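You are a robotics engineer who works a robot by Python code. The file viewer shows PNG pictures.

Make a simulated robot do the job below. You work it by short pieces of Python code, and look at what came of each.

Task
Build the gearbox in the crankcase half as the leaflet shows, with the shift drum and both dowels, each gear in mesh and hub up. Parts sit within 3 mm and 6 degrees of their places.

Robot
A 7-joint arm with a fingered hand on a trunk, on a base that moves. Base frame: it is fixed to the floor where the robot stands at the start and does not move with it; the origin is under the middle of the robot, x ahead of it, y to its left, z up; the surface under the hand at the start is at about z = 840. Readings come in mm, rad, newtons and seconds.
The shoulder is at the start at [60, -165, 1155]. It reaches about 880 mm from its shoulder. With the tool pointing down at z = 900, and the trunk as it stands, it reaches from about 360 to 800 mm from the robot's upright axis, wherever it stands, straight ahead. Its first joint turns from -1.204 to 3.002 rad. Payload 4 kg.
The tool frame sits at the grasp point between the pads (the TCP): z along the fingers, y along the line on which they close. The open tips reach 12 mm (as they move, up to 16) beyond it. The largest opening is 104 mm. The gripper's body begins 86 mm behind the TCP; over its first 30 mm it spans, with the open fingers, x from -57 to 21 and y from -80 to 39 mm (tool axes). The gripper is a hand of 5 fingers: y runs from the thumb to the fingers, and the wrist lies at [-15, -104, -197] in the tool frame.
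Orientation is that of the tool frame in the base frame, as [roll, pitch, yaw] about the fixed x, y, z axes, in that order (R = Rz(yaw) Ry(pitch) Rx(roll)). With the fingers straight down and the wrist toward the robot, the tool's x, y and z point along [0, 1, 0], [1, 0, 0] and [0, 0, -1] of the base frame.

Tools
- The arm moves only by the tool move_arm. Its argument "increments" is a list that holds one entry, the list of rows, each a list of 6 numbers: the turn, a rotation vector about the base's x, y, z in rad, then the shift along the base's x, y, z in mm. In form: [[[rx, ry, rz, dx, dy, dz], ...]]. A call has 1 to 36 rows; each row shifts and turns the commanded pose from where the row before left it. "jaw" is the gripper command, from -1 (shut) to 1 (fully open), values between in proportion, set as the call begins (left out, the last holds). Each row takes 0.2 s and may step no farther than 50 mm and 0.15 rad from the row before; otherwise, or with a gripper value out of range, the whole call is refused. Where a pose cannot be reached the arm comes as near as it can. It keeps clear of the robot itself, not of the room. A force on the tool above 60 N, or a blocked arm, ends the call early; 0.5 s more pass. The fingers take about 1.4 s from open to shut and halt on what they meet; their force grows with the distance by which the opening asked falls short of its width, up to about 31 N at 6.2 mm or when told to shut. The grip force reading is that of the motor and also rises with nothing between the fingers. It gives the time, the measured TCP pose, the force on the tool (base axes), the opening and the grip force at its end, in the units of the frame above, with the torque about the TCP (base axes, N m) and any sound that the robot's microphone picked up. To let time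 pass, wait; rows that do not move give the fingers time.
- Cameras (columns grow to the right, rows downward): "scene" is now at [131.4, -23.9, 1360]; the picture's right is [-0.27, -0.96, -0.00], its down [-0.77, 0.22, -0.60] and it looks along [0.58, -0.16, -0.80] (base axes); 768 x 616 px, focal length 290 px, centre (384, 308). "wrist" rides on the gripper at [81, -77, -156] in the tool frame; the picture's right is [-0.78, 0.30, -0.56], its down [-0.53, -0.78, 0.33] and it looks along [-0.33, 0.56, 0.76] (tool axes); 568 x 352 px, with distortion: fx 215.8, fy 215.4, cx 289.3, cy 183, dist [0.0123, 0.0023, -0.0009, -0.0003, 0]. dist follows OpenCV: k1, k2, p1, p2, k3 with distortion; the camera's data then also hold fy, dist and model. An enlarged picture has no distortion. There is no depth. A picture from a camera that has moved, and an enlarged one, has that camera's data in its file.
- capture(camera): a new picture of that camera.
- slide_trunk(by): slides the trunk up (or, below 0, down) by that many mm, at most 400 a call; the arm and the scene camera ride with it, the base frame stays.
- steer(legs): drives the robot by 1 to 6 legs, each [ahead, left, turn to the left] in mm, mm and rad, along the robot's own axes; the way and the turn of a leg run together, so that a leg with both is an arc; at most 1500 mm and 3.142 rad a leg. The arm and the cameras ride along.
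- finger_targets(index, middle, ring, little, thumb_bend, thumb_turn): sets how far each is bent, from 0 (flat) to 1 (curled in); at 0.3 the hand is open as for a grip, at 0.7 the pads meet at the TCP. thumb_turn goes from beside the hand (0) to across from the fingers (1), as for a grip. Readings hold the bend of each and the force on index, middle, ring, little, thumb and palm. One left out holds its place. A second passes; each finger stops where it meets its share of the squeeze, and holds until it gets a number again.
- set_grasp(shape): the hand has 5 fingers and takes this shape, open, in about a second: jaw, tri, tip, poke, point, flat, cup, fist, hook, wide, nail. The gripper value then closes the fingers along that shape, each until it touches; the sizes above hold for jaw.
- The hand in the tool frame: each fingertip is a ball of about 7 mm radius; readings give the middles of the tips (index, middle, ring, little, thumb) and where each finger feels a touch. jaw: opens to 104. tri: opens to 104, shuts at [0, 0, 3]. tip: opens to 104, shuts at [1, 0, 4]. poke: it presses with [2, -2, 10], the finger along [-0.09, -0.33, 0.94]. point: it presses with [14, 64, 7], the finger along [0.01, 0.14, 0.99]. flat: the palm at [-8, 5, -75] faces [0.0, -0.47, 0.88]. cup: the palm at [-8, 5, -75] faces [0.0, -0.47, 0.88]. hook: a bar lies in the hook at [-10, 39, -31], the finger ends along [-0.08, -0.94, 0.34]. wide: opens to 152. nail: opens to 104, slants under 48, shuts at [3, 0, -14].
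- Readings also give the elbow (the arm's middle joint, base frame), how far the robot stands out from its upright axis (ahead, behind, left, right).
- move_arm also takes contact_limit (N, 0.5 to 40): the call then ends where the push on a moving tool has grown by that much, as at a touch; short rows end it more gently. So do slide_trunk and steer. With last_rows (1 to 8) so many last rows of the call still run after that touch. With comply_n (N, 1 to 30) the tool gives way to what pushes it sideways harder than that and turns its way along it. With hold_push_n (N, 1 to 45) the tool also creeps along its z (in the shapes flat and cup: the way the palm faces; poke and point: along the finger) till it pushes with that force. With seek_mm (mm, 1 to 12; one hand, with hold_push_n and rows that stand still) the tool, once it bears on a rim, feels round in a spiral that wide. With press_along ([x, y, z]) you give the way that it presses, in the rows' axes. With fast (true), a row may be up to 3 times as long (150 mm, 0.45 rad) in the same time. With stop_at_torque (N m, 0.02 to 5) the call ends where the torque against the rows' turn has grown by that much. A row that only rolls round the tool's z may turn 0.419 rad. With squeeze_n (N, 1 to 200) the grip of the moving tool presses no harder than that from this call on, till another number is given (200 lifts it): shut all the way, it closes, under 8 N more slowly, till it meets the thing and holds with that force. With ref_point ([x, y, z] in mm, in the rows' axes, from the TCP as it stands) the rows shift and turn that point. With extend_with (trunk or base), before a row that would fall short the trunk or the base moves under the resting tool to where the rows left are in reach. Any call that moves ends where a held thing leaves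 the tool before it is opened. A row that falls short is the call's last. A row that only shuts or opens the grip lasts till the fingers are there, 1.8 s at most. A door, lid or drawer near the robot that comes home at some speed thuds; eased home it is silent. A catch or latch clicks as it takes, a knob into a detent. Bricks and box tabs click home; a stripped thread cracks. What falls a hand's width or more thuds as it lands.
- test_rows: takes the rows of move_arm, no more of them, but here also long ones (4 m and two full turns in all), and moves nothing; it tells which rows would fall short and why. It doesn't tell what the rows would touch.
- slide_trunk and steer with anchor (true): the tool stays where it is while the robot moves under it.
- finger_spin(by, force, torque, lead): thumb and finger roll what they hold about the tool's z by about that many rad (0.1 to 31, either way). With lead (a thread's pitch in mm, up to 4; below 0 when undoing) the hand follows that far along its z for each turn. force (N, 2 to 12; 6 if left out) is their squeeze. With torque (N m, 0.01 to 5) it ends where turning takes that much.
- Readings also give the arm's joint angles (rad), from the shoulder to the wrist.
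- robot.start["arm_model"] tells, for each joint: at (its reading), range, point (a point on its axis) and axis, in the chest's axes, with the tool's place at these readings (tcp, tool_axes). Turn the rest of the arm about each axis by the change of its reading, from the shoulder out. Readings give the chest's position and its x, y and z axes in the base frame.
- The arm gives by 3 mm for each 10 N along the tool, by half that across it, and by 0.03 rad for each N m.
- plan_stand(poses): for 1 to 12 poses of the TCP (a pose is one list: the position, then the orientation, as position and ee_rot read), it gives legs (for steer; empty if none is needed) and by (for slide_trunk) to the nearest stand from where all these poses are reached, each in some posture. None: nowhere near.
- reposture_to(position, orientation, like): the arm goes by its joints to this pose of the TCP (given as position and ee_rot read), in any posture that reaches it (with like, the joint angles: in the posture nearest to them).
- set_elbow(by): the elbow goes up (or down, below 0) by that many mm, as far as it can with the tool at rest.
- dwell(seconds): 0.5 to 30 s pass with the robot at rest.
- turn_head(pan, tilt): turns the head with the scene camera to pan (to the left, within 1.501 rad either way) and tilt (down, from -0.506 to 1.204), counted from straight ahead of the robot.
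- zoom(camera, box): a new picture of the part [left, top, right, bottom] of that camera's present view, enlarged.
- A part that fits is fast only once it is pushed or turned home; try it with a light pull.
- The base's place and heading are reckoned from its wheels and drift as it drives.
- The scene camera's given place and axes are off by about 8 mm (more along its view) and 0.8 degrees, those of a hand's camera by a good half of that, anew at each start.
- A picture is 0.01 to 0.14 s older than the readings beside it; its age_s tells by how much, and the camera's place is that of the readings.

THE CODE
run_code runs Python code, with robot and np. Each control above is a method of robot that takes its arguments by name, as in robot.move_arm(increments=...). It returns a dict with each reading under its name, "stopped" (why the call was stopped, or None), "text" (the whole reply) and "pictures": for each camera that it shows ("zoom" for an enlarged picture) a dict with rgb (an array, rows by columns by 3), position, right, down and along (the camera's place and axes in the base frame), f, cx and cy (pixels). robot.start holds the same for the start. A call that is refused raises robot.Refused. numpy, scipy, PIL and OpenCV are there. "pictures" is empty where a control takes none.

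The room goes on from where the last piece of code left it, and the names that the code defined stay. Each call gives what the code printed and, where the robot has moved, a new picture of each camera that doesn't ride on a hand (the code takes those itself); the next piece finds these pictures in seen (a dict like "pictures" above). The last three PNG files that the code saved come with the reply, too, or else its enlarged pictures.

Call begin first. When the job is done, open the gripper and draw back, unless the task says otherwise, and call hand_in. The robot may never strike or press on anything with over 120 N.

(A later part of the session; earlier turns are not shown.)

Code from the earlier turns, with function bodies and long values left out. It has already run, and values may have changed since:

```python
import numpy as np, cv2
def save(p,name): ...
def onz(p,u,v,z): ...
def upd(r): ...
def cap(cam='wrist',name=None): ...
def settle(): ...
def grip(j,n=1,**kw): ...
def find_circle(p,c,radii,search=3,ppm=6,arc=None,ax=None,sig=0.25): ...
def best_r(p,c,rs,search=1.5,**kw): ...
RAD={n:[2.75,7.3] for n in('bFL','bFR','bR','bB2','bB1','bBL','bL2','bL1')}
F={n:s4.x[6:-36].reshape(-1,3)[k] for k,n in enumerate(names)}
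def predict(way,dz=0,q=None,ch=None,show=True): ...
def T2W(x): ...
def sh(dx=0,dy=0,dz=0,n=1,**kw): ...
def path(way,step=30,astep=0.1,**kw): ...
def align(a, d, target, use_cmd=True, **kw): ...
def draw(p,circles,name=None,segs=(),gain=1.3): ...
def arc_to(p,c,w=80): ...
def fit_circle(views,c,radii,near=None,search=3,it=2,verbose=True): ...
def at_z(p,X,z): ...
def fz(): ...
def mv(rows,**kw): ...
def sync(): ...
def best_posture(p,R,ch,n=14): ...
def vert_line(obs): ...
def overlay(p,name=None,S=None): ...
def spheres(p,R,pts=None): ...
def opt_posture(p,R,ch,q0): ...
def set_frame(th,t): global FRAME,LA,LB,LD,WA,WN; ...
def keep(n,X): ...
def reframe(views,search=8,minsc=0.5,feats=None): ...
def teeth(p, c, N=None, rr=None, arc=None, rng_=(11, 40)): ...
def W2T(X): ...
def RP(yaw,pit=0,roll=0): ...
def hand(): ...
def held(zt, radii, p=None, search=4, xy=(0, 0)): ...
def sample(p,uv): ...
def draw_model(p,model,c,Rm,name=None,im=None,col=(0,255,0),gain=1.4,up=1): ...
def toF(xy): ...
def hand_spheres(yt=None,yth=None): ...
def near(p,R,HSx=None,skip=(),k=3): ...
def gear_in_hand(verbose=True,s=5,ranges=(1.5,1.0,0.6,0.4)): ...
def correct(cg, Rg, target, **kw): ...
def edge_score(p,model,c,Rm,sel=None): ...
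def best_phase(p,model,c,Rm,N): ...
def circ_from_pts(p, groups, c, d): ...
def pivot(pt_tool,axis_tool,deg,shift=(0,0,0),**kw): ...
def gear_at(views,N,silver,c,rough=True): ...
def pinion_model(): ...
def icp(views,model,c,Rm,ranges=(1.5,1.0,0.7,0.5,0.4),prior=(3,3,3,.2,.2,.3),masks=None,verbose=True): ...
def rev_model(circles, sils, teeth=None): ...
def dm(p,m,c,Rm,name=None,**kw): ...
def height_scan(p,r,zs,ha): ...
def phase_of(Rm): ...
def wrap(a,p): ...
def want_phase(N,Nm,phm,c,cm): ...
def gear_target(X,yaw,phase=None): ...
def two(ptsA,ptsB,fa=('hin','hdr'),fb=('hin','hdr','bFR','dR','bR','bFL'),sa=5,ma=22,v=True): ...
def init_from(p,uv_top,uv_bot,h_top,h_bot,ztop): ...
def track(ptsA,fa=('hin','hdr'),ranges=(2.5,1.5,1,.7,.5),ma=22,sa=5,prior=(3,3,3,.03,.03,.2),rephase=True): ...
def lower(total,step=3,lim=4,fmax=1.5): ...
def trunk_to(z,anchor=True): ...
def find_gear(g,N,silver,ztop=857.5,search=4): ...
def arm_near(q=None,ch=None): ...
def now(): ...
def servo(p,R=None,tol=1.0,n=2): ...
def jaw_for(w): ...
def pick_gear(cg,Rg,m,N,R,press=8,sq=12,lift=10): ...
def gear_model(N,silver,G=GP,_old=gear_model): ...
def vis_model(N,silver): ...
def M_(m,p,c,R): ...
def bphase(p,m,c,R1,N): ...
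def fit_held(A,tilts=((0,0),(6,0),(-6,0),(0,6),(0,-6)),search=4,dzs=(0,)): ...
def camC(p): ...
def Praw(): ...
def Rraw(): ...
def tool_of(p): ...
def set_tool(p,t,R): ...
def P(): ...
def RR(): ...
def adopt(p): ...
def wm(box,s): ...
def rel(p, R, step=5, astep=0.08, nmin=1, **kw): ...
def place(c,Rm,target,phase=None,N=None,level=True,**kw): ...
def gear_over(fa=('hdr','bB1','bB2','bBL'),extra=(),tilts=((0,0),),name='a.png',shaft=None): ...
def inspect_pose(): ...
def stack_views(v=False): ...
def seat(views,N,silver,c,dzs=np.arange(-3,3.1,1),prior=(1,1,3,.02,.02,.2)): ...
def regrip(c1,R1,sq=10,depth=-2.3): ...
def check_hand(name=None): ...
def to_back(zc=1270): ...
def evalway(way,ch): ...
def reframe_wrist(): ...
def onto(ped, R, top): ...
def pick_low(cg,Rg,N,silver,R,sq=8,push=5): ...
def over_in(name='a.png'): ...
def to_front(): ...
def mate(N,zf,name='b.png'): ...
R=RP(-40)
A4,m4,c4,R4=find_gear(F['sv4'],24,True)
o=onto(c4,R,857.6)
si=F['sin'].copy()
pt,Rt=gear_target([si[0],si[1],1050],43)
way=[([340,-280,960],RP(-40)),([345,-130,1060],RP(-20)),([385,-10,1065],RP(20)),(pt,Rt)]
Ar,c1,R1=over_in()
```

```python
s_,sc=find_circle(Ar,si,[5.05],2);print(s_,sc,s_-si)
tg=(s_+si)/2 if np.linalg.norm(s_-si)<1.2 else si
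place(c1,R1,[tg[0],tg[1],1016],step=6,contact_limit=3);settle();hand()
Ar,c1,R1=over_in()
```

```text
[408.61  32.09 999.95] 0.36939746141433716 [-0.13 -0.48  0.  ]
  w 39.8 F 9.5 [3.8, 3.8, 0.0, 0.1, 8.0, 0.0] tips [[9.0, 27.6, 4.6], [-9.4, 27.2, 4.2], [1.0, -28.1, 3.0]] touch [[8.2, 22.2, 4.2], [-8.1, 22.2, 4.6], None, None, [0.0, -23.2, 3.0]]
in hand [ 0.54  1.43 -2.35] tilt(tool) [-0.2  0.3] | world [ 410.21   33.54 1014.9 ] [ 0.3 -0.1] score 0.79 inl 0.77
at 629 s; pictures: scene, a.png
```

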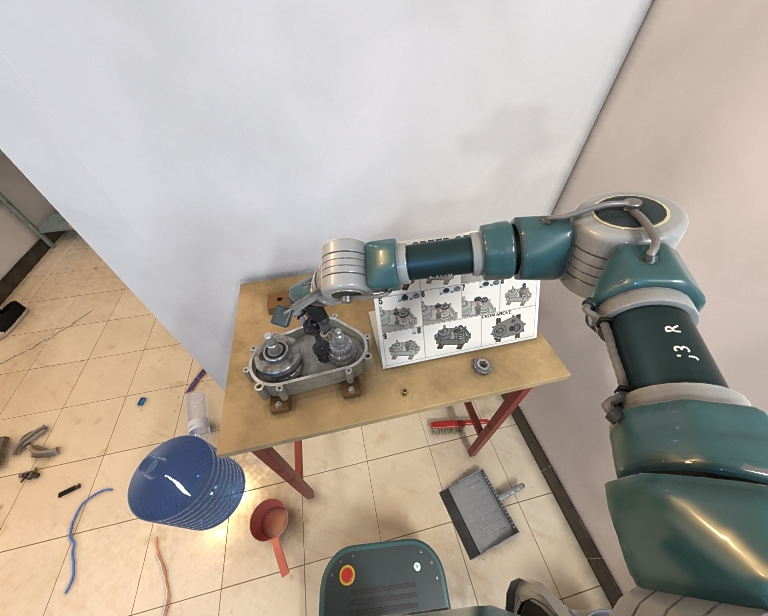

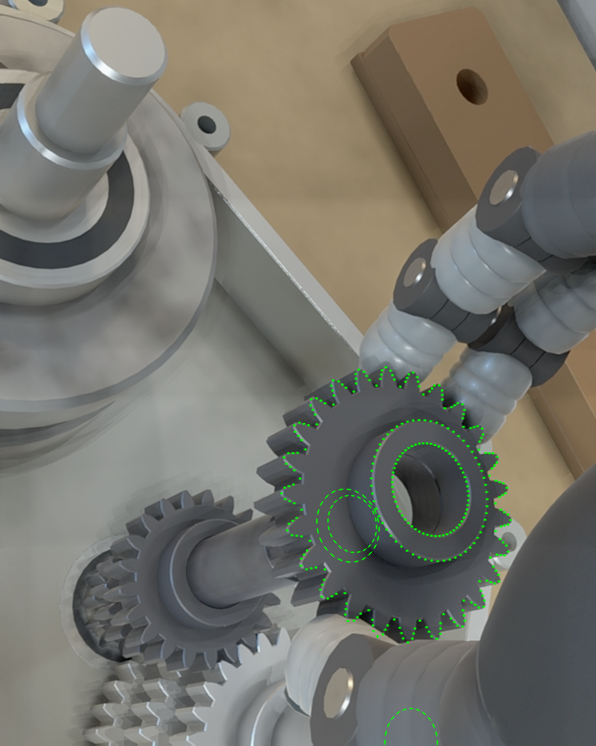

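```python
mm,cd,Rd=seat([Ar],21,False,F['hin']+[0,0,46],dzs=[0],prior=(2,2,.1,.005,.005,.2));print(cd-F['hin'])
print(find_circle(Ar,F['bBL'],RAD['bBL'],3),F['bBL']);print(best_r(Ar,F['crank'],np.arange(8,11,0.25),search=3),F['crank'])
dm(Ar,mm,cd,Rd,'b.png',gain=1.6);print(c1[:2]-cd[:2],Praw(),P())
```

```text
fit c [409.19  32.39 935.41] tilt deg [-0.  -0.1] phase 13.05 inl 172 / 288
[ 0.39  0.08 46.01]
(array([465.16, 147.5 , 918.83]), 0.6286888718605042) [465.16 147.49 918.83]
[(9.5, np.float64(0.24))] [ 396.24  125.7  1007.01]
[1.01 1.15] [ 409.3   32.5 1012.2] [ 409.51   32.18 1012.55]
at 629 s; pictures: b.png
```

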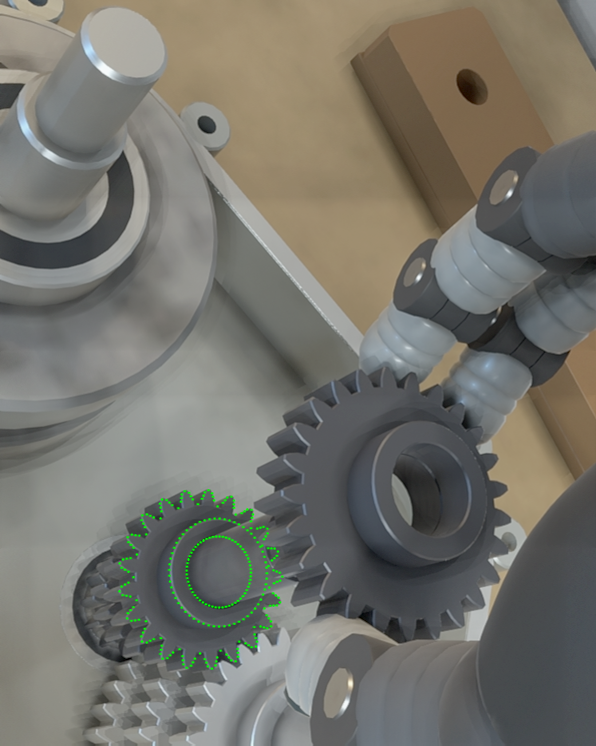

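```python
place(c1,R1,[c1[0]-0.8,c1[1]-0.9,1013],contact_limit=3)
hit=lower(24,4,3,1.5);hand();print(hit)
c1,R1=check_hand('a.png')
```

```text
[ 408.2   30.2 1006.6] [-0.21 -0.35 -1.15]
   [ 407.8   30.7 1003.8] [ 0.24 -0.04 -1.15]
   [408.2  31.4 998.9] [ 0.28 -0.13 -1.03]
   [408.5  30.6 994.4] [-0.06 -0.18 -1.02]
   [408.9  30.8 991.2] [-0.23 -0.26 -0.97]
   [408.9  30.6 988.1] [-0.17  0.38 -0.81]
  w 38.6 F 9.2 [3.8, 4.6, 0.0, 0.1, 8.7, 0.1] tips [[9.0, 27.6, 4.6], [-9.0, 27.2, 4.1], [0.8, -27.9, 3.3]] touch [[8.4, 22.9, 4.1], [-8.2, 21.8, 3.7], None, None, [1.4, -23.2, 2.4]]
False
in hand [ 0.72  1.94 -1.83] tilt(tool) [2.  0.6] | world [409.97  32.37 989.35] [-1.5  2.1] score 0.8 inl 0.8
at 640 s; pictures: scene, a.png
```

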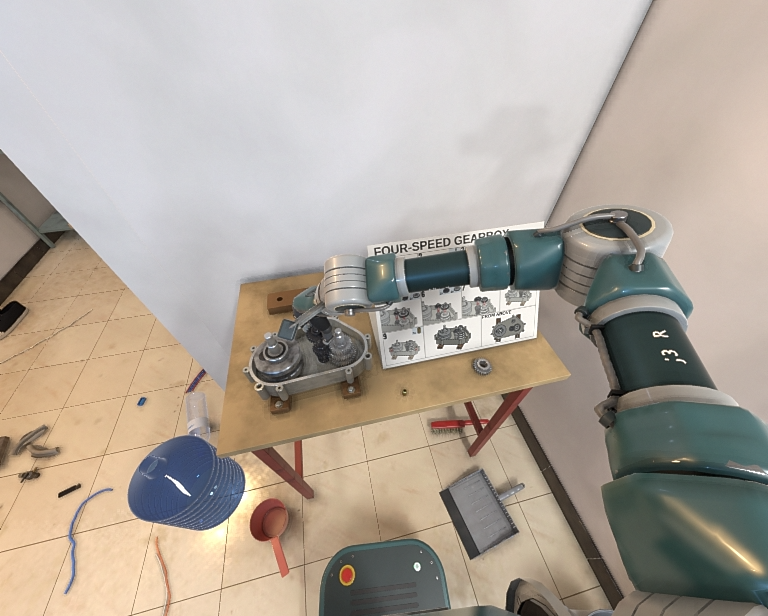

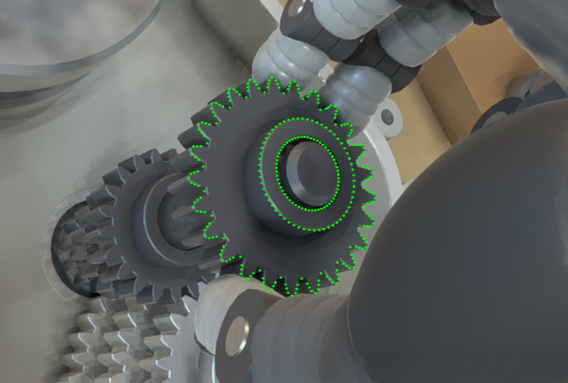

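```python
hit=lower(28,4,3,1.5);hand();print(hit)
c1,R1=check_hand('a.png')
if not hit:
    hit=lower(12,2,3,1.0);hand();print(hit)
    Ar,c1,R1=over_in()
```

```text
[408.   30.  981.7] [ 0.05  0.13 -1.33]
   [409.3  30.8 979. ] [-0.3  -0.08 -1.34]
   [407.4  31.  976.2] [-0.27 -0.15 -0.7 ]
   [407.4  31.3 971.5] [-0.26 -0.2  -0.48]
   [407.3  30.9 968.5] [ 0.14 -0.16 -1.21]
   [407.4  30.6 962.2] [-0.18  0.29 -1.01]
   [408.4  30.5 960.5] [-0.65  0.02 -0.41]
  w 39.0 F 9.2 [4.2, 3.9, 0.1, 0.0, 8.4, 0.0] tips [[8.5, 27.7, 5.0], [-9.0, 27.2, 4.1], [0.2, -28.2, 3.1]] touch [[8.0, 22.7, 3.9], [-8.4, 22.0, 3.7], None, None, [0.5, -21.6, 3.1]]
False
in hand [ 0.34  2.06 -1.86] tilt(tool) [0.1 1.1] | world [409.24  31.93 962.46] [0.2 1. ] score 0.68 inl 0.62
   [408.1  31.6 957.2] [-0.77  0.02 -0.74]
   [407.4  31.2 957.1] [ 0.27  0.33 -1.28]
   [408.1  31.1 952.9] [-0.09  0.3  -1.17]
   [406.9  31.3 951.9] [ 0.22  0.48 -0.21]
   [408.6  31.3 951.1] [-0.15  0.5   2.36]
  w 40.2 F 8.7 [5.1, 3.7, 0.1, 0.1, 9.0, 0.1] tips [[9.7, 27.4, 4.6], [-9.1, 26.2, 3.7], [0.2, -28.2, 3.1]] touch [[7.7, 23.3, 4.2], [-8.3, 22.2, 4.4], None, None, [0.1, -23.0, 3.6]]
True
in hand [ 0.24  1.19 -3.06] tilt(tool) [-1.2  0.3] | world [408.78  32.05 953.69] [ 0.6 -0.5] score 0.68 inl 0.56
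at 655 s; pictures: scene, a.png
```

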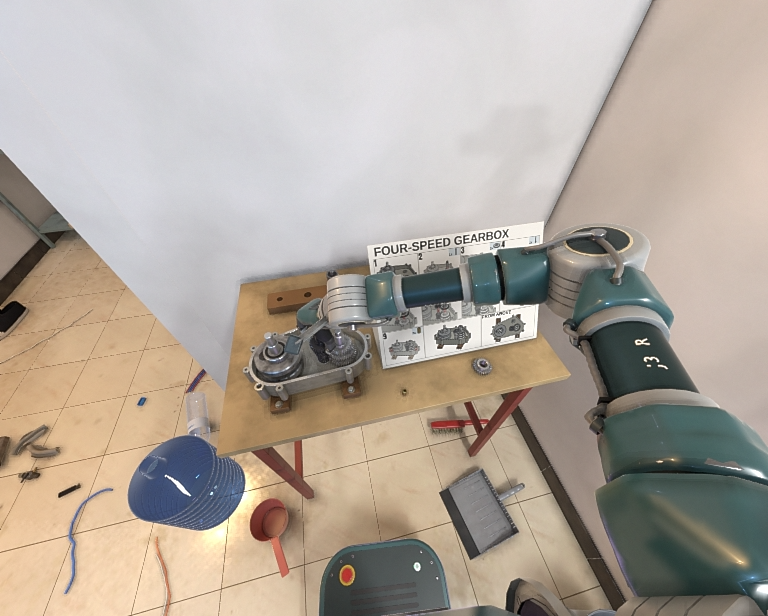

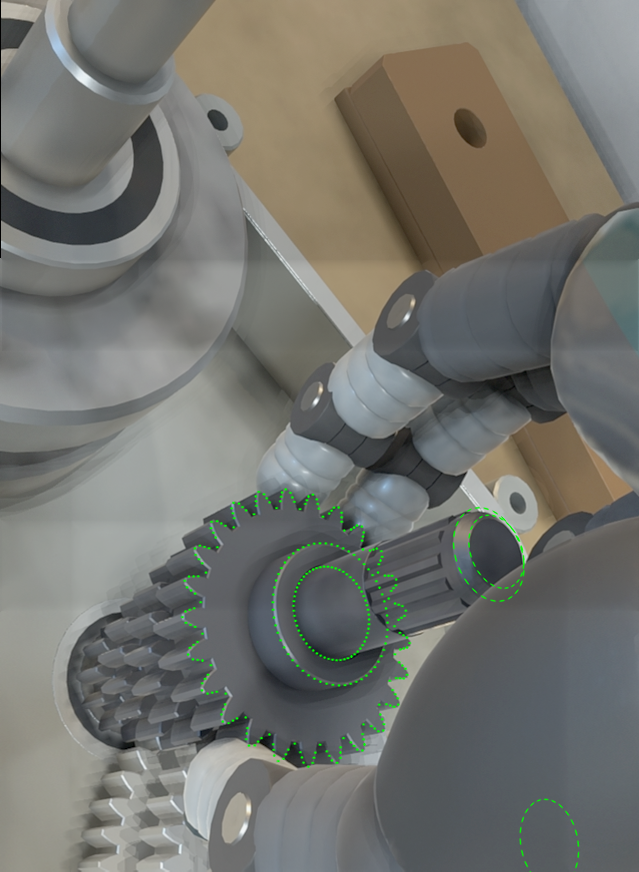

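```python
grip(jaw_for(52));hand(); sh(0,0,30,6,contact_limit=4); sh(0,0,85,6); sync(); inspect_pose(); Ar,Br=stack_views(); mm,cd,Rd=seat([Ar,Br],25,False,F['hin']+[0,0,64]);print(cd-F['hin']);dm(Ar,mm,cd,Rd,'a.png',gain=1.5);save(Br,'b.png');now()
```

```text
w 51.8 F 0.0 [0.0, 0.1, 0.1, 0.1, 0.1, 0.0] tips [[8.8, 33.2, 3.6], [-8.8, 33.1, 3.5], [-0.1, -33.5, 2.9]] touch [None, None, None, None, None]
  fit c [408.8   31.91 953.21] tilt deg [-0.1 -0.3] phase 1.16 inl 426 / 640
[-0.   -0.41 63.81]
q [1.785, 0.206, -1.749, 1.653, -2.014, 1.253, -1.747] elbow [280.9, -282.6, 1325.9] clear [114. 274.] [(235, 'in'), (241, 'cshaft')]
at 662 s; pictures: scene, a.png, b.png
```

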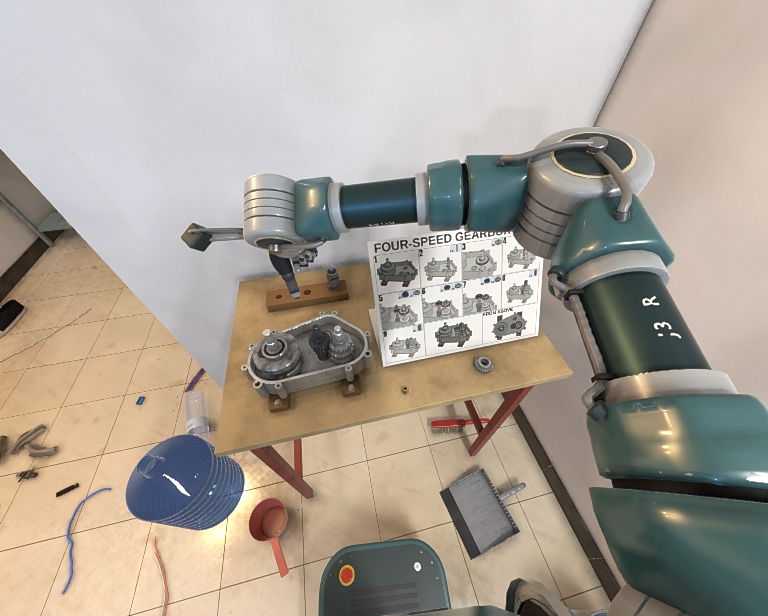

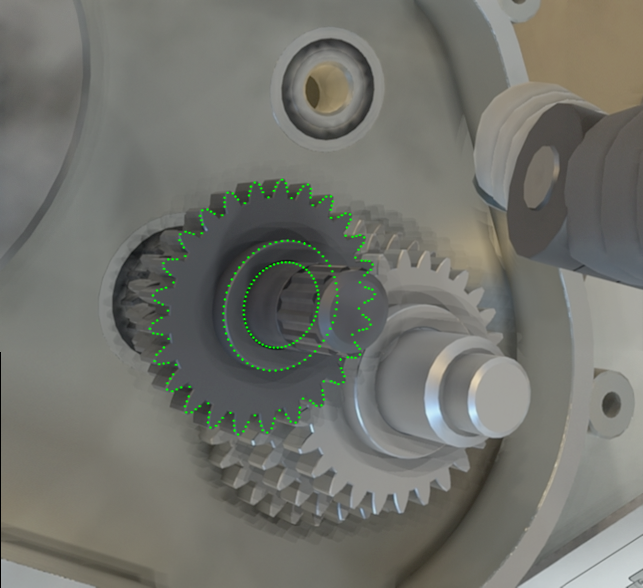

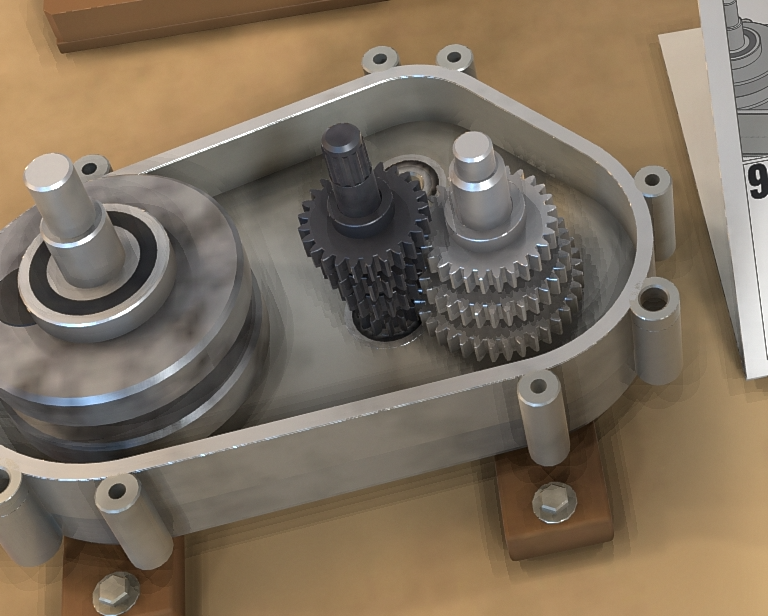

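```python
wp=want_phase(24,25,phase_of(Rd),F['hout'],cd);print('want phase',wp)
sync();R=RP(-40)
r=path([([420,0,1080],RP(0)),([370,-100,1060],RP(-25)),([340,-250,980],R),([c4[0]-5,c4[1],890],R)],jaw=jaw_for(58));settle();now()
A,m,cg,Rg=find_gear(np.r_[c4[:2],857.5],24,True);dm(A,m,cg,Rg,'b.png');print(cg,near(np.r_[cg[:2],852],R,hand_spheres(35.5,-36)))
```

```text
want phase 108.2515827966564
q [1.557, 1.063, -2.173, 2.049, -2.555, 1.276, -1.087] elbow [133.9, -522.1, 1256.2] clear [ 38. 425.] [(273, 'out'), (301, 'in')]
  fit c [ 374.8  -351.19  849.48] tilt deg [ 0.2 -0.1] phase 5.12 inl 285 / 312
[ 374.8  -351.19  849.48] [(8.6, 0, 'leaf'), (157.4, 24, 'dR'), (168.2, 24, 'rim')]
at 667 s; pictures: scene, b.png
```

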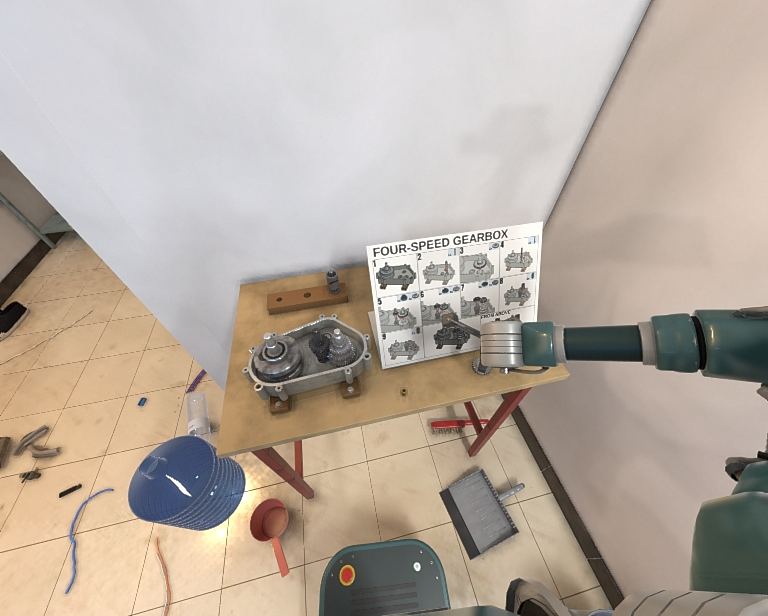

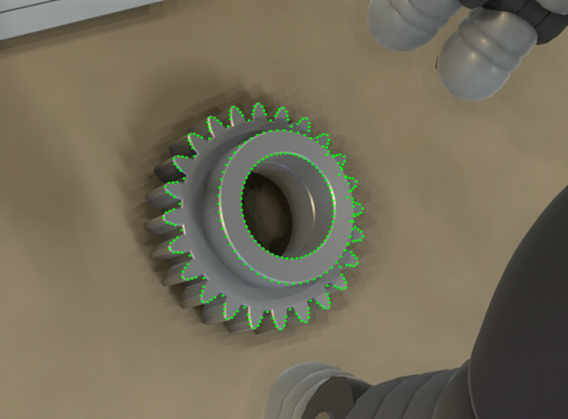

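```python
print(onz(A,2,41,840),onz(A,160,3,840),F['LA'],F['LB'])
for yw in(-30,-40,-45,-50,-55,-60):
    Rr=RP(yw);print(yw,near(np.r_[cg[:2],852],Rr,hand_spheres(35.5,-36),k=1),end=' ');predict([(np.r_[cg[:2],852],Rr)])
```

```text
[ 418.6 -310.   840. ] [ 422.98 -343.76  840.  ] [ 385.96 -105.56  842.  ] [ 445.44 -521.49  842.  ]
-30 [(5.7, 0, 'leaf')]   to [ 374.8  -351.19  852.  ] err 0.0 q [ 1.5   1.06 -2.22  1.96 -2.68  1.08 -1.16] elbow [ 131. -522. 1243.] min clear leaf,wall [  9. 411.]
-40 [(8.6, 0, 'leaf')]   to [ 374.8  -351.19  852.  ] err 0.0 q [ 1.48  1.01 -2.19  1.95 -2.61  1.2  -1.04] elbow [ 145. -513. 1239.] min clear leaf,wall [ 11. 416.]
-45 [(10.3, 0, 'leaf')]   to [ 374.8  -351.19  852.  ] err 0.0 q [ 1.47  0.98 -2.17  1.93 -2.57  1.26 -0.98] elbow [ 151. -508. 1237.] min clear leaf,wall [ 13. 419.]
-50 [(12.3, 0, 'leaf')]   to [ 374.8  -351.19  852.  ] err 0.0 q [ 1.46  0.96 -2.15  1.92 -2.52  1.31 -0.92] elbow [ 158. -503. 1234.] min clear leaf,wall [ 15. 411.]
-55 [(14.6, 0, 'leaf')]   to [ 374.8  -351.19  852.  ] err 0.0 q [ 1.45  0.94 -2.13  1.9  -2.48  1.36 -0.86] elbow [ 163. -498. 1232.] min clear leaf,wall [ 17. 401.]
-60 [(17.0, 0, 'leaf')]   to [ 374.8  -351.19  852.  ] err 0.0 q [ 1.44  0.92 -2.11  1.88 -2.43  1.4  -0.8 ] elbow [ 169. -493. 1229.] min clear leaf,wall [ 19. 391.]
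at 667 s; pictures: none, as the robot has not moved
```

```python
R=RP(-47.4)
c1,R1=pick_low(cg,Rg,24,True,R,sq=8);now()
sync();sh(0,0,12,6);hand();c1,R1=check_hand()
upd(robot.dwell(seconds=6));hand();c1,R1=check_hand('a.png')
```

```text
w 45.3 F 0.0 [0.1, 0.0, 0.0, 0.0, 0.1, 0.1] tips [[9.1, 30.5, 3.7], [-8.6, 30.7, 3.9], [-0.6, -30.4, 3.3]] touch [None, None, None, None, None]
pressed [ 375.  -349.2  852.2] [-0.21, -0.29, 3.67]
  w 46.6 F 0.1 [1.2, 1.2, 0.1, 0.0, 1.8, 0.0] tips [[8.3, 29.6, 4.9], [-9.0, 30.6, 4.9], [-0.6, -30.4, 3.3]] touch [[12.6, 30.9, 11.2], [-13.4, 29.2, 12.2], None, None, [4.0, -35.2, 11.5]]
shut [ 374.6 -349.4  852.2] [-0.64, 0.43, 4.54]
  w 39.0 F 7.5 [7.1, 3.2, 0.1, 0.0, 8.2, 0.1] tips [[9.0, 24.6, 3.9], [-8.3, 25.1, 4.7], [-0.4, -27.6, 3.3]] touch [[10.4, 23.1, 8.5], [-6.8, 19.8, 4.6], None, None, [1.2, -23.9, 3.1]]
in hand [-0.63  0.32  2.15] tilt(tool) [0.3 0.6] | world [ 374.32 -350.38  849.88] [ 0.3 -0.2] score 0.76 inl 0.84
q [1.45, 0.974, -2.15, 1.941, -2.56, 1.299, -0.934] elbow [154.1, -504.2, 1233.3] clear [ 17. 419.] [(248, 'out'), (280, 'in')]
  w 39.1 F 7.9 [3.6, 3.2, 0.1, 0.0, 7.2, 0.1] tips [[7.7, 25.4, 4.1], [-8.3, 25.1, 4.7], [-0.4, -27.6, 3.3]] touch [[8.3, 20.2, 4.1], [-7.6, 20.0, 3.8], None, None, [-0.3, -22.9, 3.3]]
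in hand [-0.7   0.31  2.14] tilt(tool) [0.7 0.7] | world [ 374.01 -350.72  859.33] [ 1.  -0.1] score 0.74 inl 0.85
  w 37.1 F 7.6 [4.0, 3.1, 0.0, 0.0, 7.5, 0.0] tips [[8.2, 26.0, 4.6], [-8.8, 26.4, 3.8], [-0.4, -27.6, 3.3]] touch [[8.0, 22.0, 4.0], [-8.0, 19.5, 3.6], None, None, [-0.4, -23.1, 3.3]]
in hand [-0.8   0.61  2.62] tilt(tool) [-0.1  0.3] | world [ 374.09 -351.29  858.62] [ 0.1 -0.3] score 0.74 inl 0.83
at 681 s; pictures: scene, a.png
```

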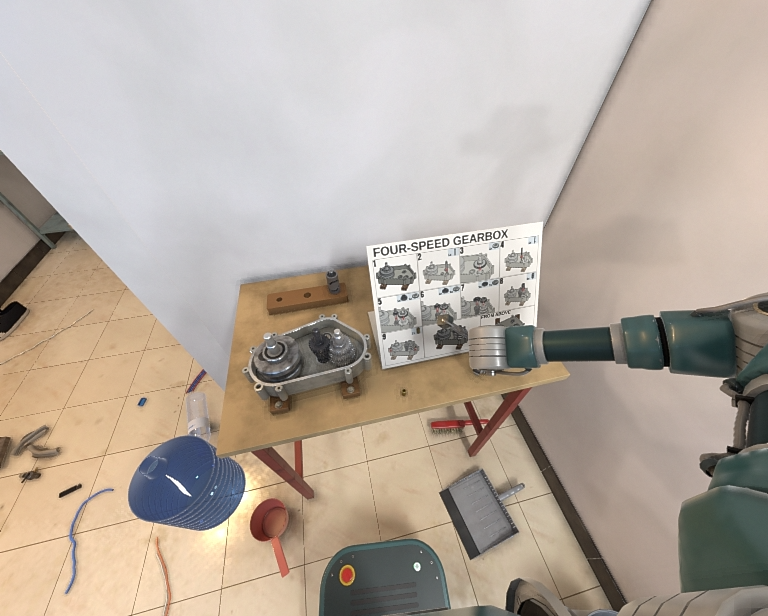

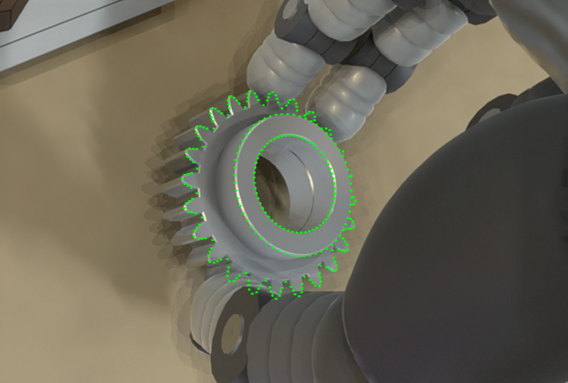

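```python
for i in range(3):
    upd(robot.dwell(seconds=4));hand();c1,R1=check_hand('a.png')
```

```text
w 38.1 F 7.5 [3.8, 3.4, 0.0, 0.0, 7.7, 0.0] tips [[8.2, 26.0, 4.6], [-8.9, 25.1, 4.1], [0.7, -28.2, 2.5]] touch [[8.0, 20.5, 3.5], [-8.3, 19.5, 4.8], None, None, [1.1, -23.2, 3.0]]
in hand [-0.46  0.45  2.46] tilt(tool) [0.4 0.3] | world [ 374.23 -350.94  858.78] [0.5 0.1] score 0.73 inl 0.85
  w 37.7 F 8.1 [3.8, 3.2, 0.1, 0.1, 7.5, 0.0] tips [[8.2, 26.0, 4.6], [-8.8, 25.8, 3.8], [-0.1, -28.2, 2.8]] touch [[8.1, 20.6, 4.1], [-7.9, 21.1, 4.3], None, None, [-0.7, -23.5, 2.3]]
in hand [-0.75  0.6   2.48] tilt(tool) [-0.7  0.9] | world [ 374.12 -351.29  858.71] [ 0.1 -1.1] score 0.74 inl 0.84
  w 37.7 F 7.9 [3.8, 3.3, 0.0, 0.0, 7.6, 0.1] tips [[8.2, 26.0, 4.6], [-8.8, 25.8, 3.8], [-0.1, -28.2, 2.8]] touch [[8.3, 21.0, 3.4], [-8.7, 21.4, 4.1], None, None, [0.2, -23.1, 2.8]]
in hand [-0.78  0.64  2.52] tilt(tool) [-0.7  0.8] | world [ 374.13 -351.24  858.72] [ 0.  -1.1] score 0.74 inl 0.83
at 693 s; pictures: scene, a.png
```

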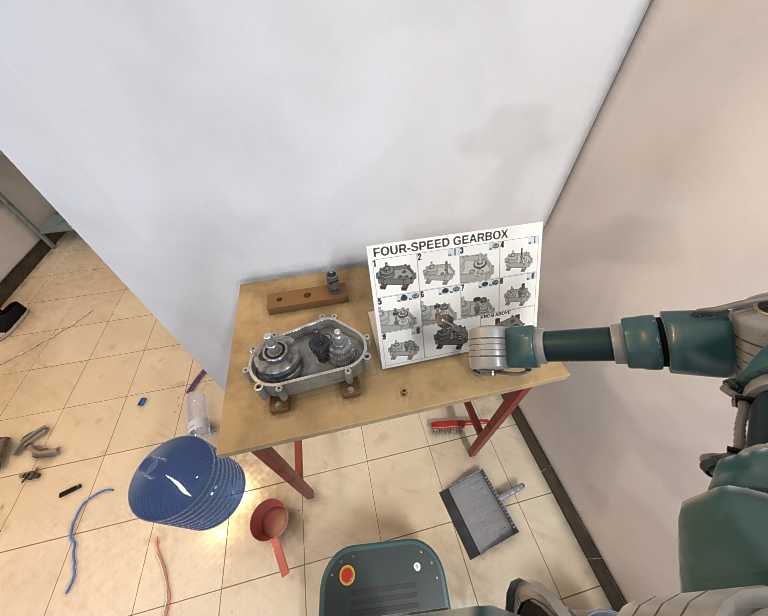

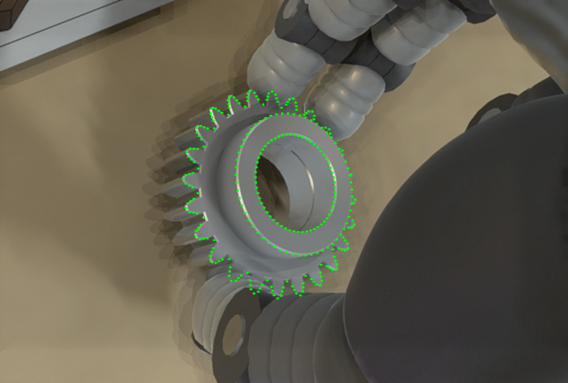

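```python
so=F['sout'].copy();print(so,F['hout'])
for yw in(-30,-15,0,15):
    pt,Rt=gear_target([so[0],so[1],953.4],yw,wp);print(yw,np.degrees(np.arctan2(Rt[1,1],Rt[0,1])).round(1),near(pt,Rt,hand_spheres(31,-32),k=4))
pt,Rt=gear_target([so[0],so[1],1025],-5,wp)
way=[([365,-335,885],RP(-47)),([350,-220,920],RP(-35)),([355,-130,985],RP(-22)),([390,-50,1025],Rt),(pt,Rt)]
predict(way+[(pt-[0,0,72],Rt)])
```

```text
[414.91  -9.98 981.18] [414.48 -10.16 889.4 ]
-30 -34.4 [(11.4, 11, 'in'), (13.4, 8, 'out'), (16.4, 8, 'outtip'), (31.6, 4, 'rim')]
-15 -19.4 [(13.4, 8, 'out'), (16.4, 8, 'outtip'), (21.8, 11, 'in'), (31.8, 4, 'rim')]
0 -4.4 [(13.3, 8, 'out'), (16.3, 8, 'outtip'), (30.8, 12, 'in'), (31.7, 8, 'rim')]
15 10.6 [(13.3, 8, 'out'), (16.3, 8, 'outtip'), (28.4, 0, 'in'), (31.0, 8, 'rim')]
  to [ 365 -335  885] err 0.0 q [ 1.51  0.99 -2.13  2.03 -2.51  1.37 -0.96] elbow [ 151. -511. 1247.] min clear leaf,wall [ 27. 420.]
  to [ 350 -220  920] err 0.0 q [ 1.54  0.77 -2.07  2.16 -2.46  1.52 -0.93] elbow [ 207. -460. 1251.] min clear leaf,wall [ 39. 421.]
  to [ 355 -130  985] err 0.0 q [ 1.64  0.59 -1.95  2.18 -2.3   1.56 -1.05] elbow [ 244. -409. 1283.] min clear leaf,wall [ 53. 399.]
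  to [ 390  -50 1025] err 0.0 q [ 1.71  0.44 -1.88  2.04 -2.23  1.41 -1.34] elbow [ 265. -362. 1309.] min clear leaf,wall [ 57. 351.]
  to [ 414.3    -9.12 1027.5 ] err 0.0 q [ 1.7   0.31 -1.85  1.88 -2.19  1.4  -1.37] elbow [ 278. -322. 1307.] min clear leaf,wall [ 63. 321.]
  to [414.3   -9.12 955.5 ] err 0.0 q [ 1.58  0.28 -1.94  1.82 -2.34  1.34 -1.31] elbow [ 283. -312. 1265.] min clear leaf,wall [ 48. 321.]
at 693 s; pictures: none, as the robot has not moved
```

```python
sync();r=path(way,step=16,astep=0.06);hand();now()
Ar,c1,R1=gear_over(extra=[F['bB2']]);print(c1-so,wrap(phase_of(R1)-wp,15))
```

```text
w 37.9 F 8.2 [3.4, 3.9, 0.0, 0.0, 7.9, 0.1] tips [[8.2, 24.8, 3.3], [-8.8, 25.1, 4.5], [-0.1, -28.2, 2.8]] touch [[8.0, 19.5, 4.7], [-8.0, 19.9, 3.7], None, None, [-0.3, -22.6, 2.5]]
q [1.719, 0.326, -1.843, 1.908, -2.18, 1.412, -1.368] elbow [277.8, -325.2, 1304.2] clear [ 74. 324.] [(197, 'in'), (216, 'cshaft')]
in hand [-0.63  0.67  2.81] tilt(tool) [0.2 0.4] | world [ 414.85   -9.11 1024.59] [-0.3  0.4] score 0.74 inl 0.76
[-0.06  0.87 43.41] 0.2101445815397085
at 699 s; pictures: scene, a.png
```

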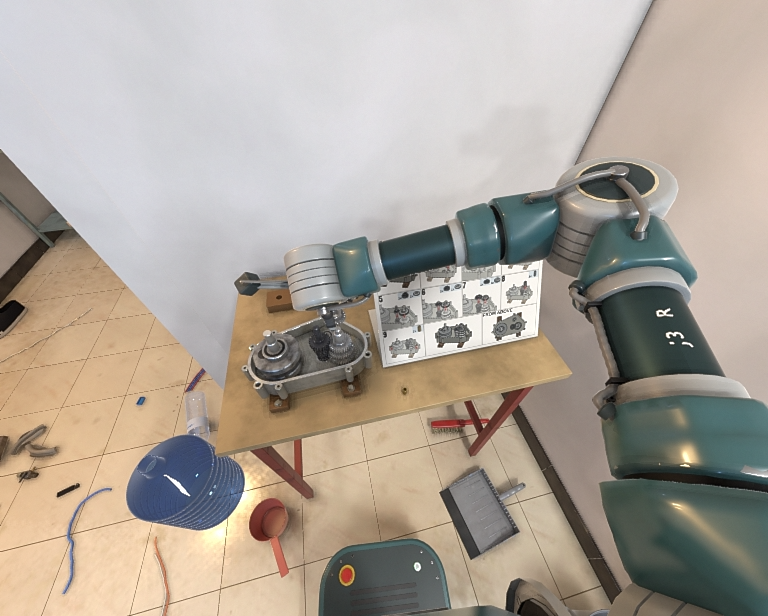

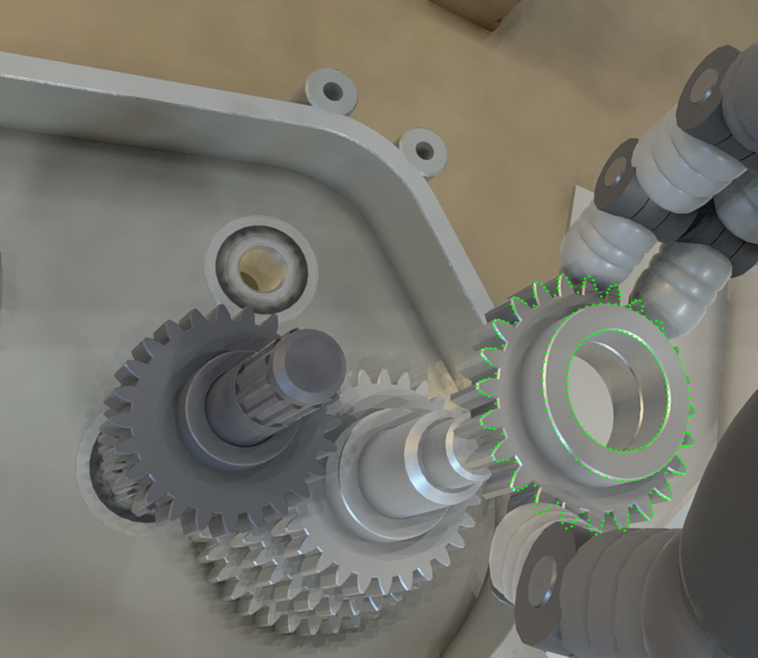

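```python
tgx=(so[:2]+F['hout'][:2])/2
place(c1,R1,[tgx[0],tgx[1],996],wp,24,step=6,contact_limit=3);hand()
sh(0,0,-10,5,contact_limit=2);print(fz())
Ar,c1,R1=gear_over(extra=[F['bB2']]);mm,cd,Rd=seat([Ar],25,False,F['hin']+[0,0,64],dzs=[0],prior=(1,1,.3,.01,.01,.2));wp=want_phase(24,25,phase_of(Rd),F['hout'],cd);print(c1[:2]-tgx,cd-F['hin'],wrap(phase_of(R1)-wp,15))
```

```text
w 37.9 F 7.7 [3.4, 3.9, 0.1, 0.1, 7.8, 0.1] tips [[8.2, 24.8, 3.3], [-8.8, 25.1, 4.5], [-0.1, -28.2, 2.8]] touch [[8.0, 19.9, 3.5], [-8.9, 19.8, 4.1], None, None, [-0.1, -22.7, 2.8]]
[-0.02 -0.11 -1.15]
in hand [-0.67  0.7   2.91] tilt(tool) [0.2 0.5] | world [415.67  -9.43 986.4 ] [0.3 0.4] score 0.74 inl 0.73
  fit c [408.9   31.91 953.2 ] tilt deg [-0.  -0.4] phase 1.32 inl 184 / 320
[0.97 0.65] [ 0.1 -0.4 63.8] 0.5672919384584247
at 703 s; pictures: scene, a.png
```

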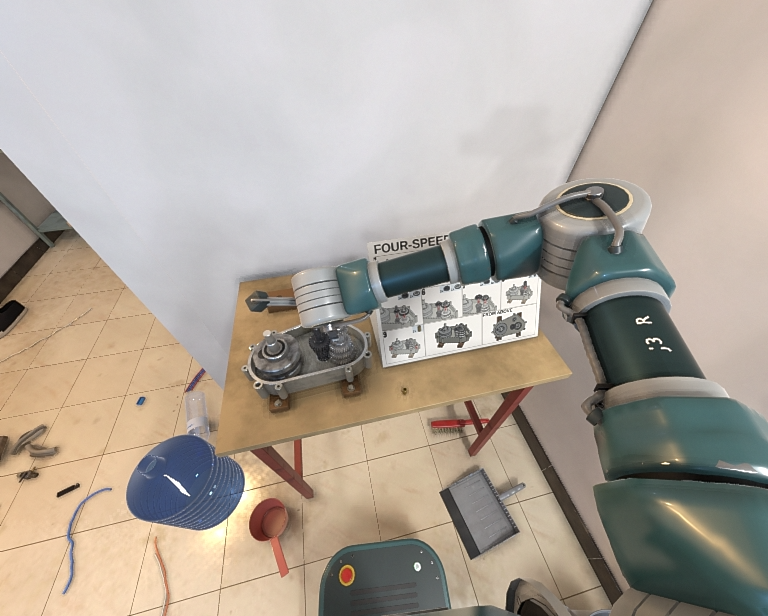

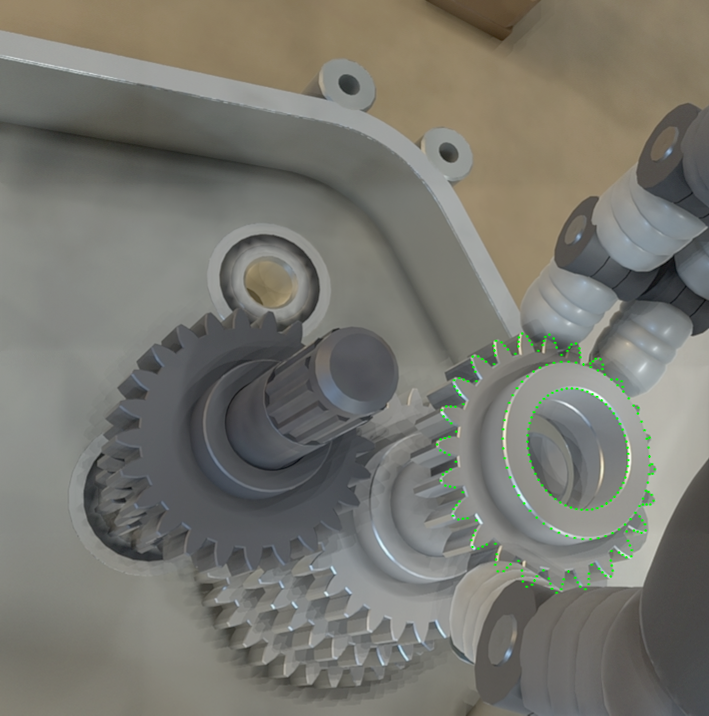

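```python
place(c1,R1,[tgx[0],tgx[1]-0.1,982],wp,24,step=3,contact_limit=2)
hit=lower(15,3,2.5,1.0);hand();print(hit)
Ar,c1,R1=gear_over(extra=[F['bB2']]);mm,cd,Rd=seat([Ar],25,False,F['hin']+[0,0,64],dzs=[0],prior=(1,1,.3,.01,.01,.2));wp=want_phase(24,25,phase_of(Rd),F['hout'],cd);print(c1[:2]-tgx,cd-F['hin'],wrap(phase_of(R1)-wp,15))
```

```text
[412.4  -9.2 982.8] [-0.09  0.57 -0.94]
   [412.8 -11.7 979. ] [ 0.32  0.49 -0.6 ]
   [413.6 -10.8 975.2] [ 0.26 -0.32 -1.29]
   [412.4  -9.4 973.9] [-0.39  0.01 -1.06]
   [413.3 -10.1 971. ] [ 0.18 -0.18 -0.91]
  w 38.3 F 7.7 [3.3, 4.0, 0.0, 0.0, 7.9, 0.0] tips [[8.2, 24.8, 3.3], [-8.8, 25.1, 4.5], [-0.1, -28.2, 2.8]] touch [[7.7, 20.3, 4.4], [-7.9, 20.1, 3.9], None, None, [-0.4, -23.2, 3.0]]
False
in hand [-0.55  0.59  2.61] tilt(tool) [0.2 0.7] | world [414.38  -9.9  967.35] [-0.  -0.1] score 0.71 inl 0.64
  fit c [408.69  31.9  953.47] tilt deg [ 0.2 -0.3] phase 1.27 inl 184 / 320
[-0.31  0.17] [-0.11 -0.42 64.07] 0.0800802863538621
at 710 s; pictures: scene, a.png
```

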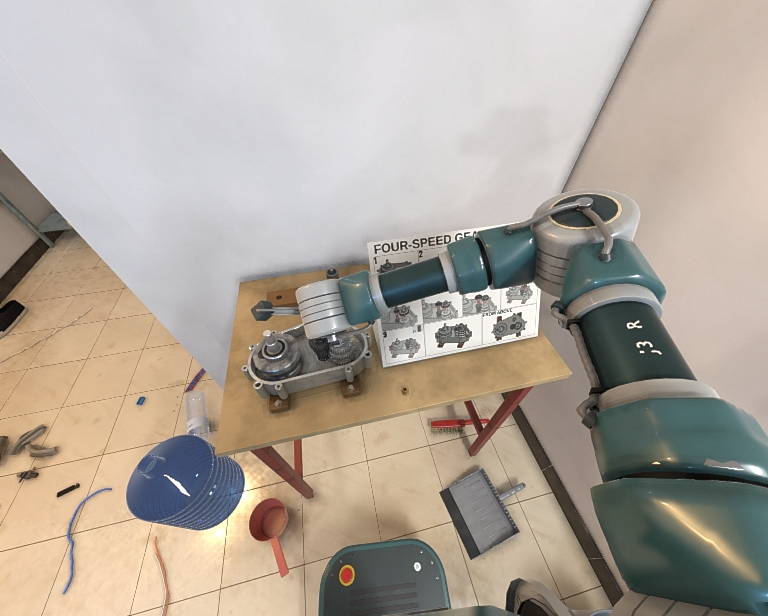

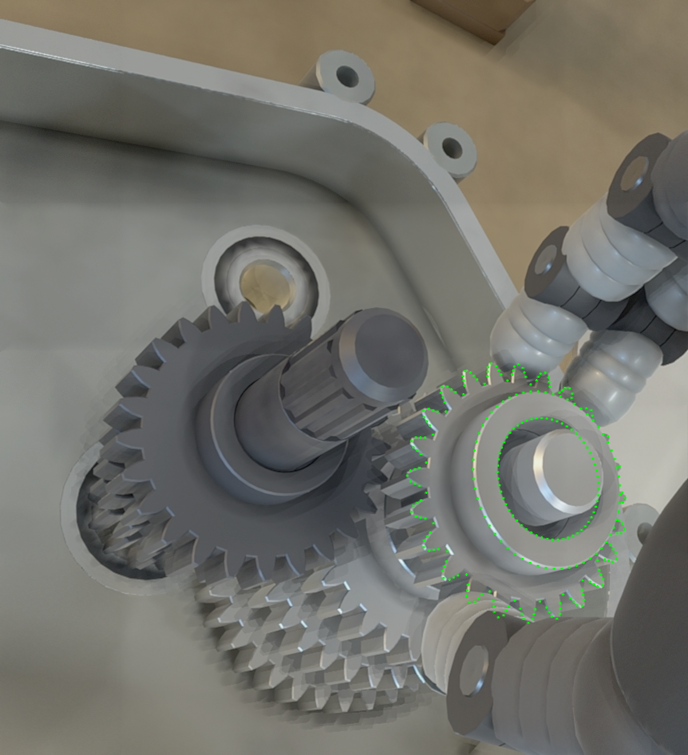

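```python
hit=lower(18,2,2.5,0.8);hand();print(hit)
Ar,c1,R1=gear_over(extra=[F['bB2']]);mm,cd,Rd=seat([Ar],25,False,F['hin']+[0,0,64],dzs=[0],prior=(1,1,.3,.01,.01,.2));wp=want_phase(24,25,phase_of(Rd),F['hout'],cd);print(c1-F['hout'],cd-F['hin'],wrap(phase_of(R1)-wp,15))
```

```text
[414.8 -10.  968.5] [ 0.04 -0.23 -0.78]
   [413.   -9.2 965.7] [-0.03 -0.13 -0.87]
   [411.7 -10.7 964. ] [ 0.11  0.17 -1.17]
   [414.9 -10.2 960.7] [ 0.01  0.11 -1.01]
   [413.2 -10.4 960.3] [ 0.4  -0.41 -1.21]
   [413.9 -10.  958.5] [-0.15 -0.15 -1.23]
   [414.3 -10.2 956.4] [0.05 0.02 0.4 ]
   [413.6 -10.  956.2] [ 0.94 -0.49  2.77]
  w 37.5 F 7.7 [3.8, 4.3, 0.1, 0.1, 7.9, 0.0] tips [[7.4, 24.6, 4.3], [-8.8, 25.1, 4.5], [-0.1, -27.2, 2.8]] touch [[7.3, 21.3, 3.7], [-7.8, 20.9, 4.0], None, None, [0.6, -23.3, 2.6]]
True
in hand [-0.33  0.62  1.85] tilt(tool) [0.6 0.8] | world [413.83  -9.98 953.66] [0.1 0.1] score 0.67 inl 0.62
  fit c [408.35  32.27 953.69] tilt deg [-0.3 -0.5] phase 1.62 inl 173 / 320
[-0.66  0.19 64.27] [-0.45 -0.04 64.3 ] -0.6549086868470582
at 718 s; pictures: scene, a.png
```

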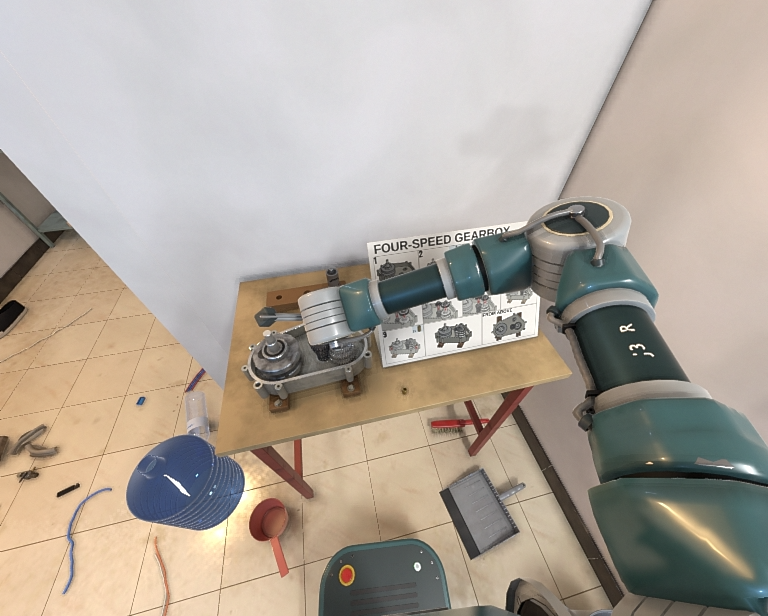

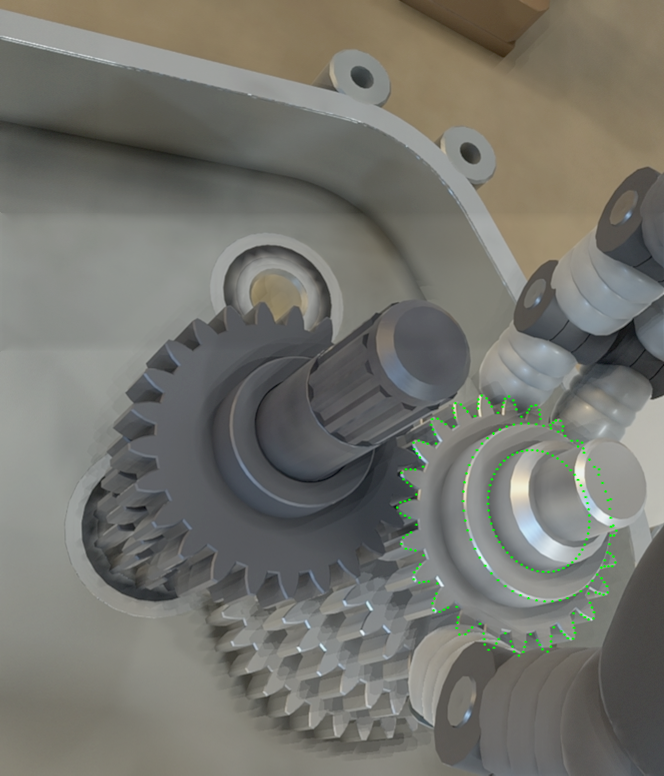

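```python
grip(jaw_for(50));hand(); sh(0,0,30,6,contact_limit=4); sh(0,0,85,6); sync(); inspect_pose(); Ar,Br=stack_views(); mm,cs,Rs_=seat([Ar,Br],24,True,F['hout']+[0,0,64]);print(cs-F['hout']);save(Br,'a.png')
s=cap('scene');save(s,'s.png')
z1=robot.zoom(camera='scene',box=[372,228,548,370])['pictures']['zoom'];save(z1,'b.png')
```

```text
w 49.9 F 0.0 [0.0, 0.1, 0.1, 0.0, 0.1, 0.0] tips [[8.8, 31.4, 3.7], [-9.2, 31.6, 4.5], [0.3, -33.3, 3.2]] touch [None, None, None, None, None]
  fit c [414.46 -10.56 952.95] tilt deg [-0.3  0.2] phase 3.18 inl 439 / 601
[-0.02 -0.4  63.55]
at 725 s; pictures: scene, a.png, s.png, b.png
```

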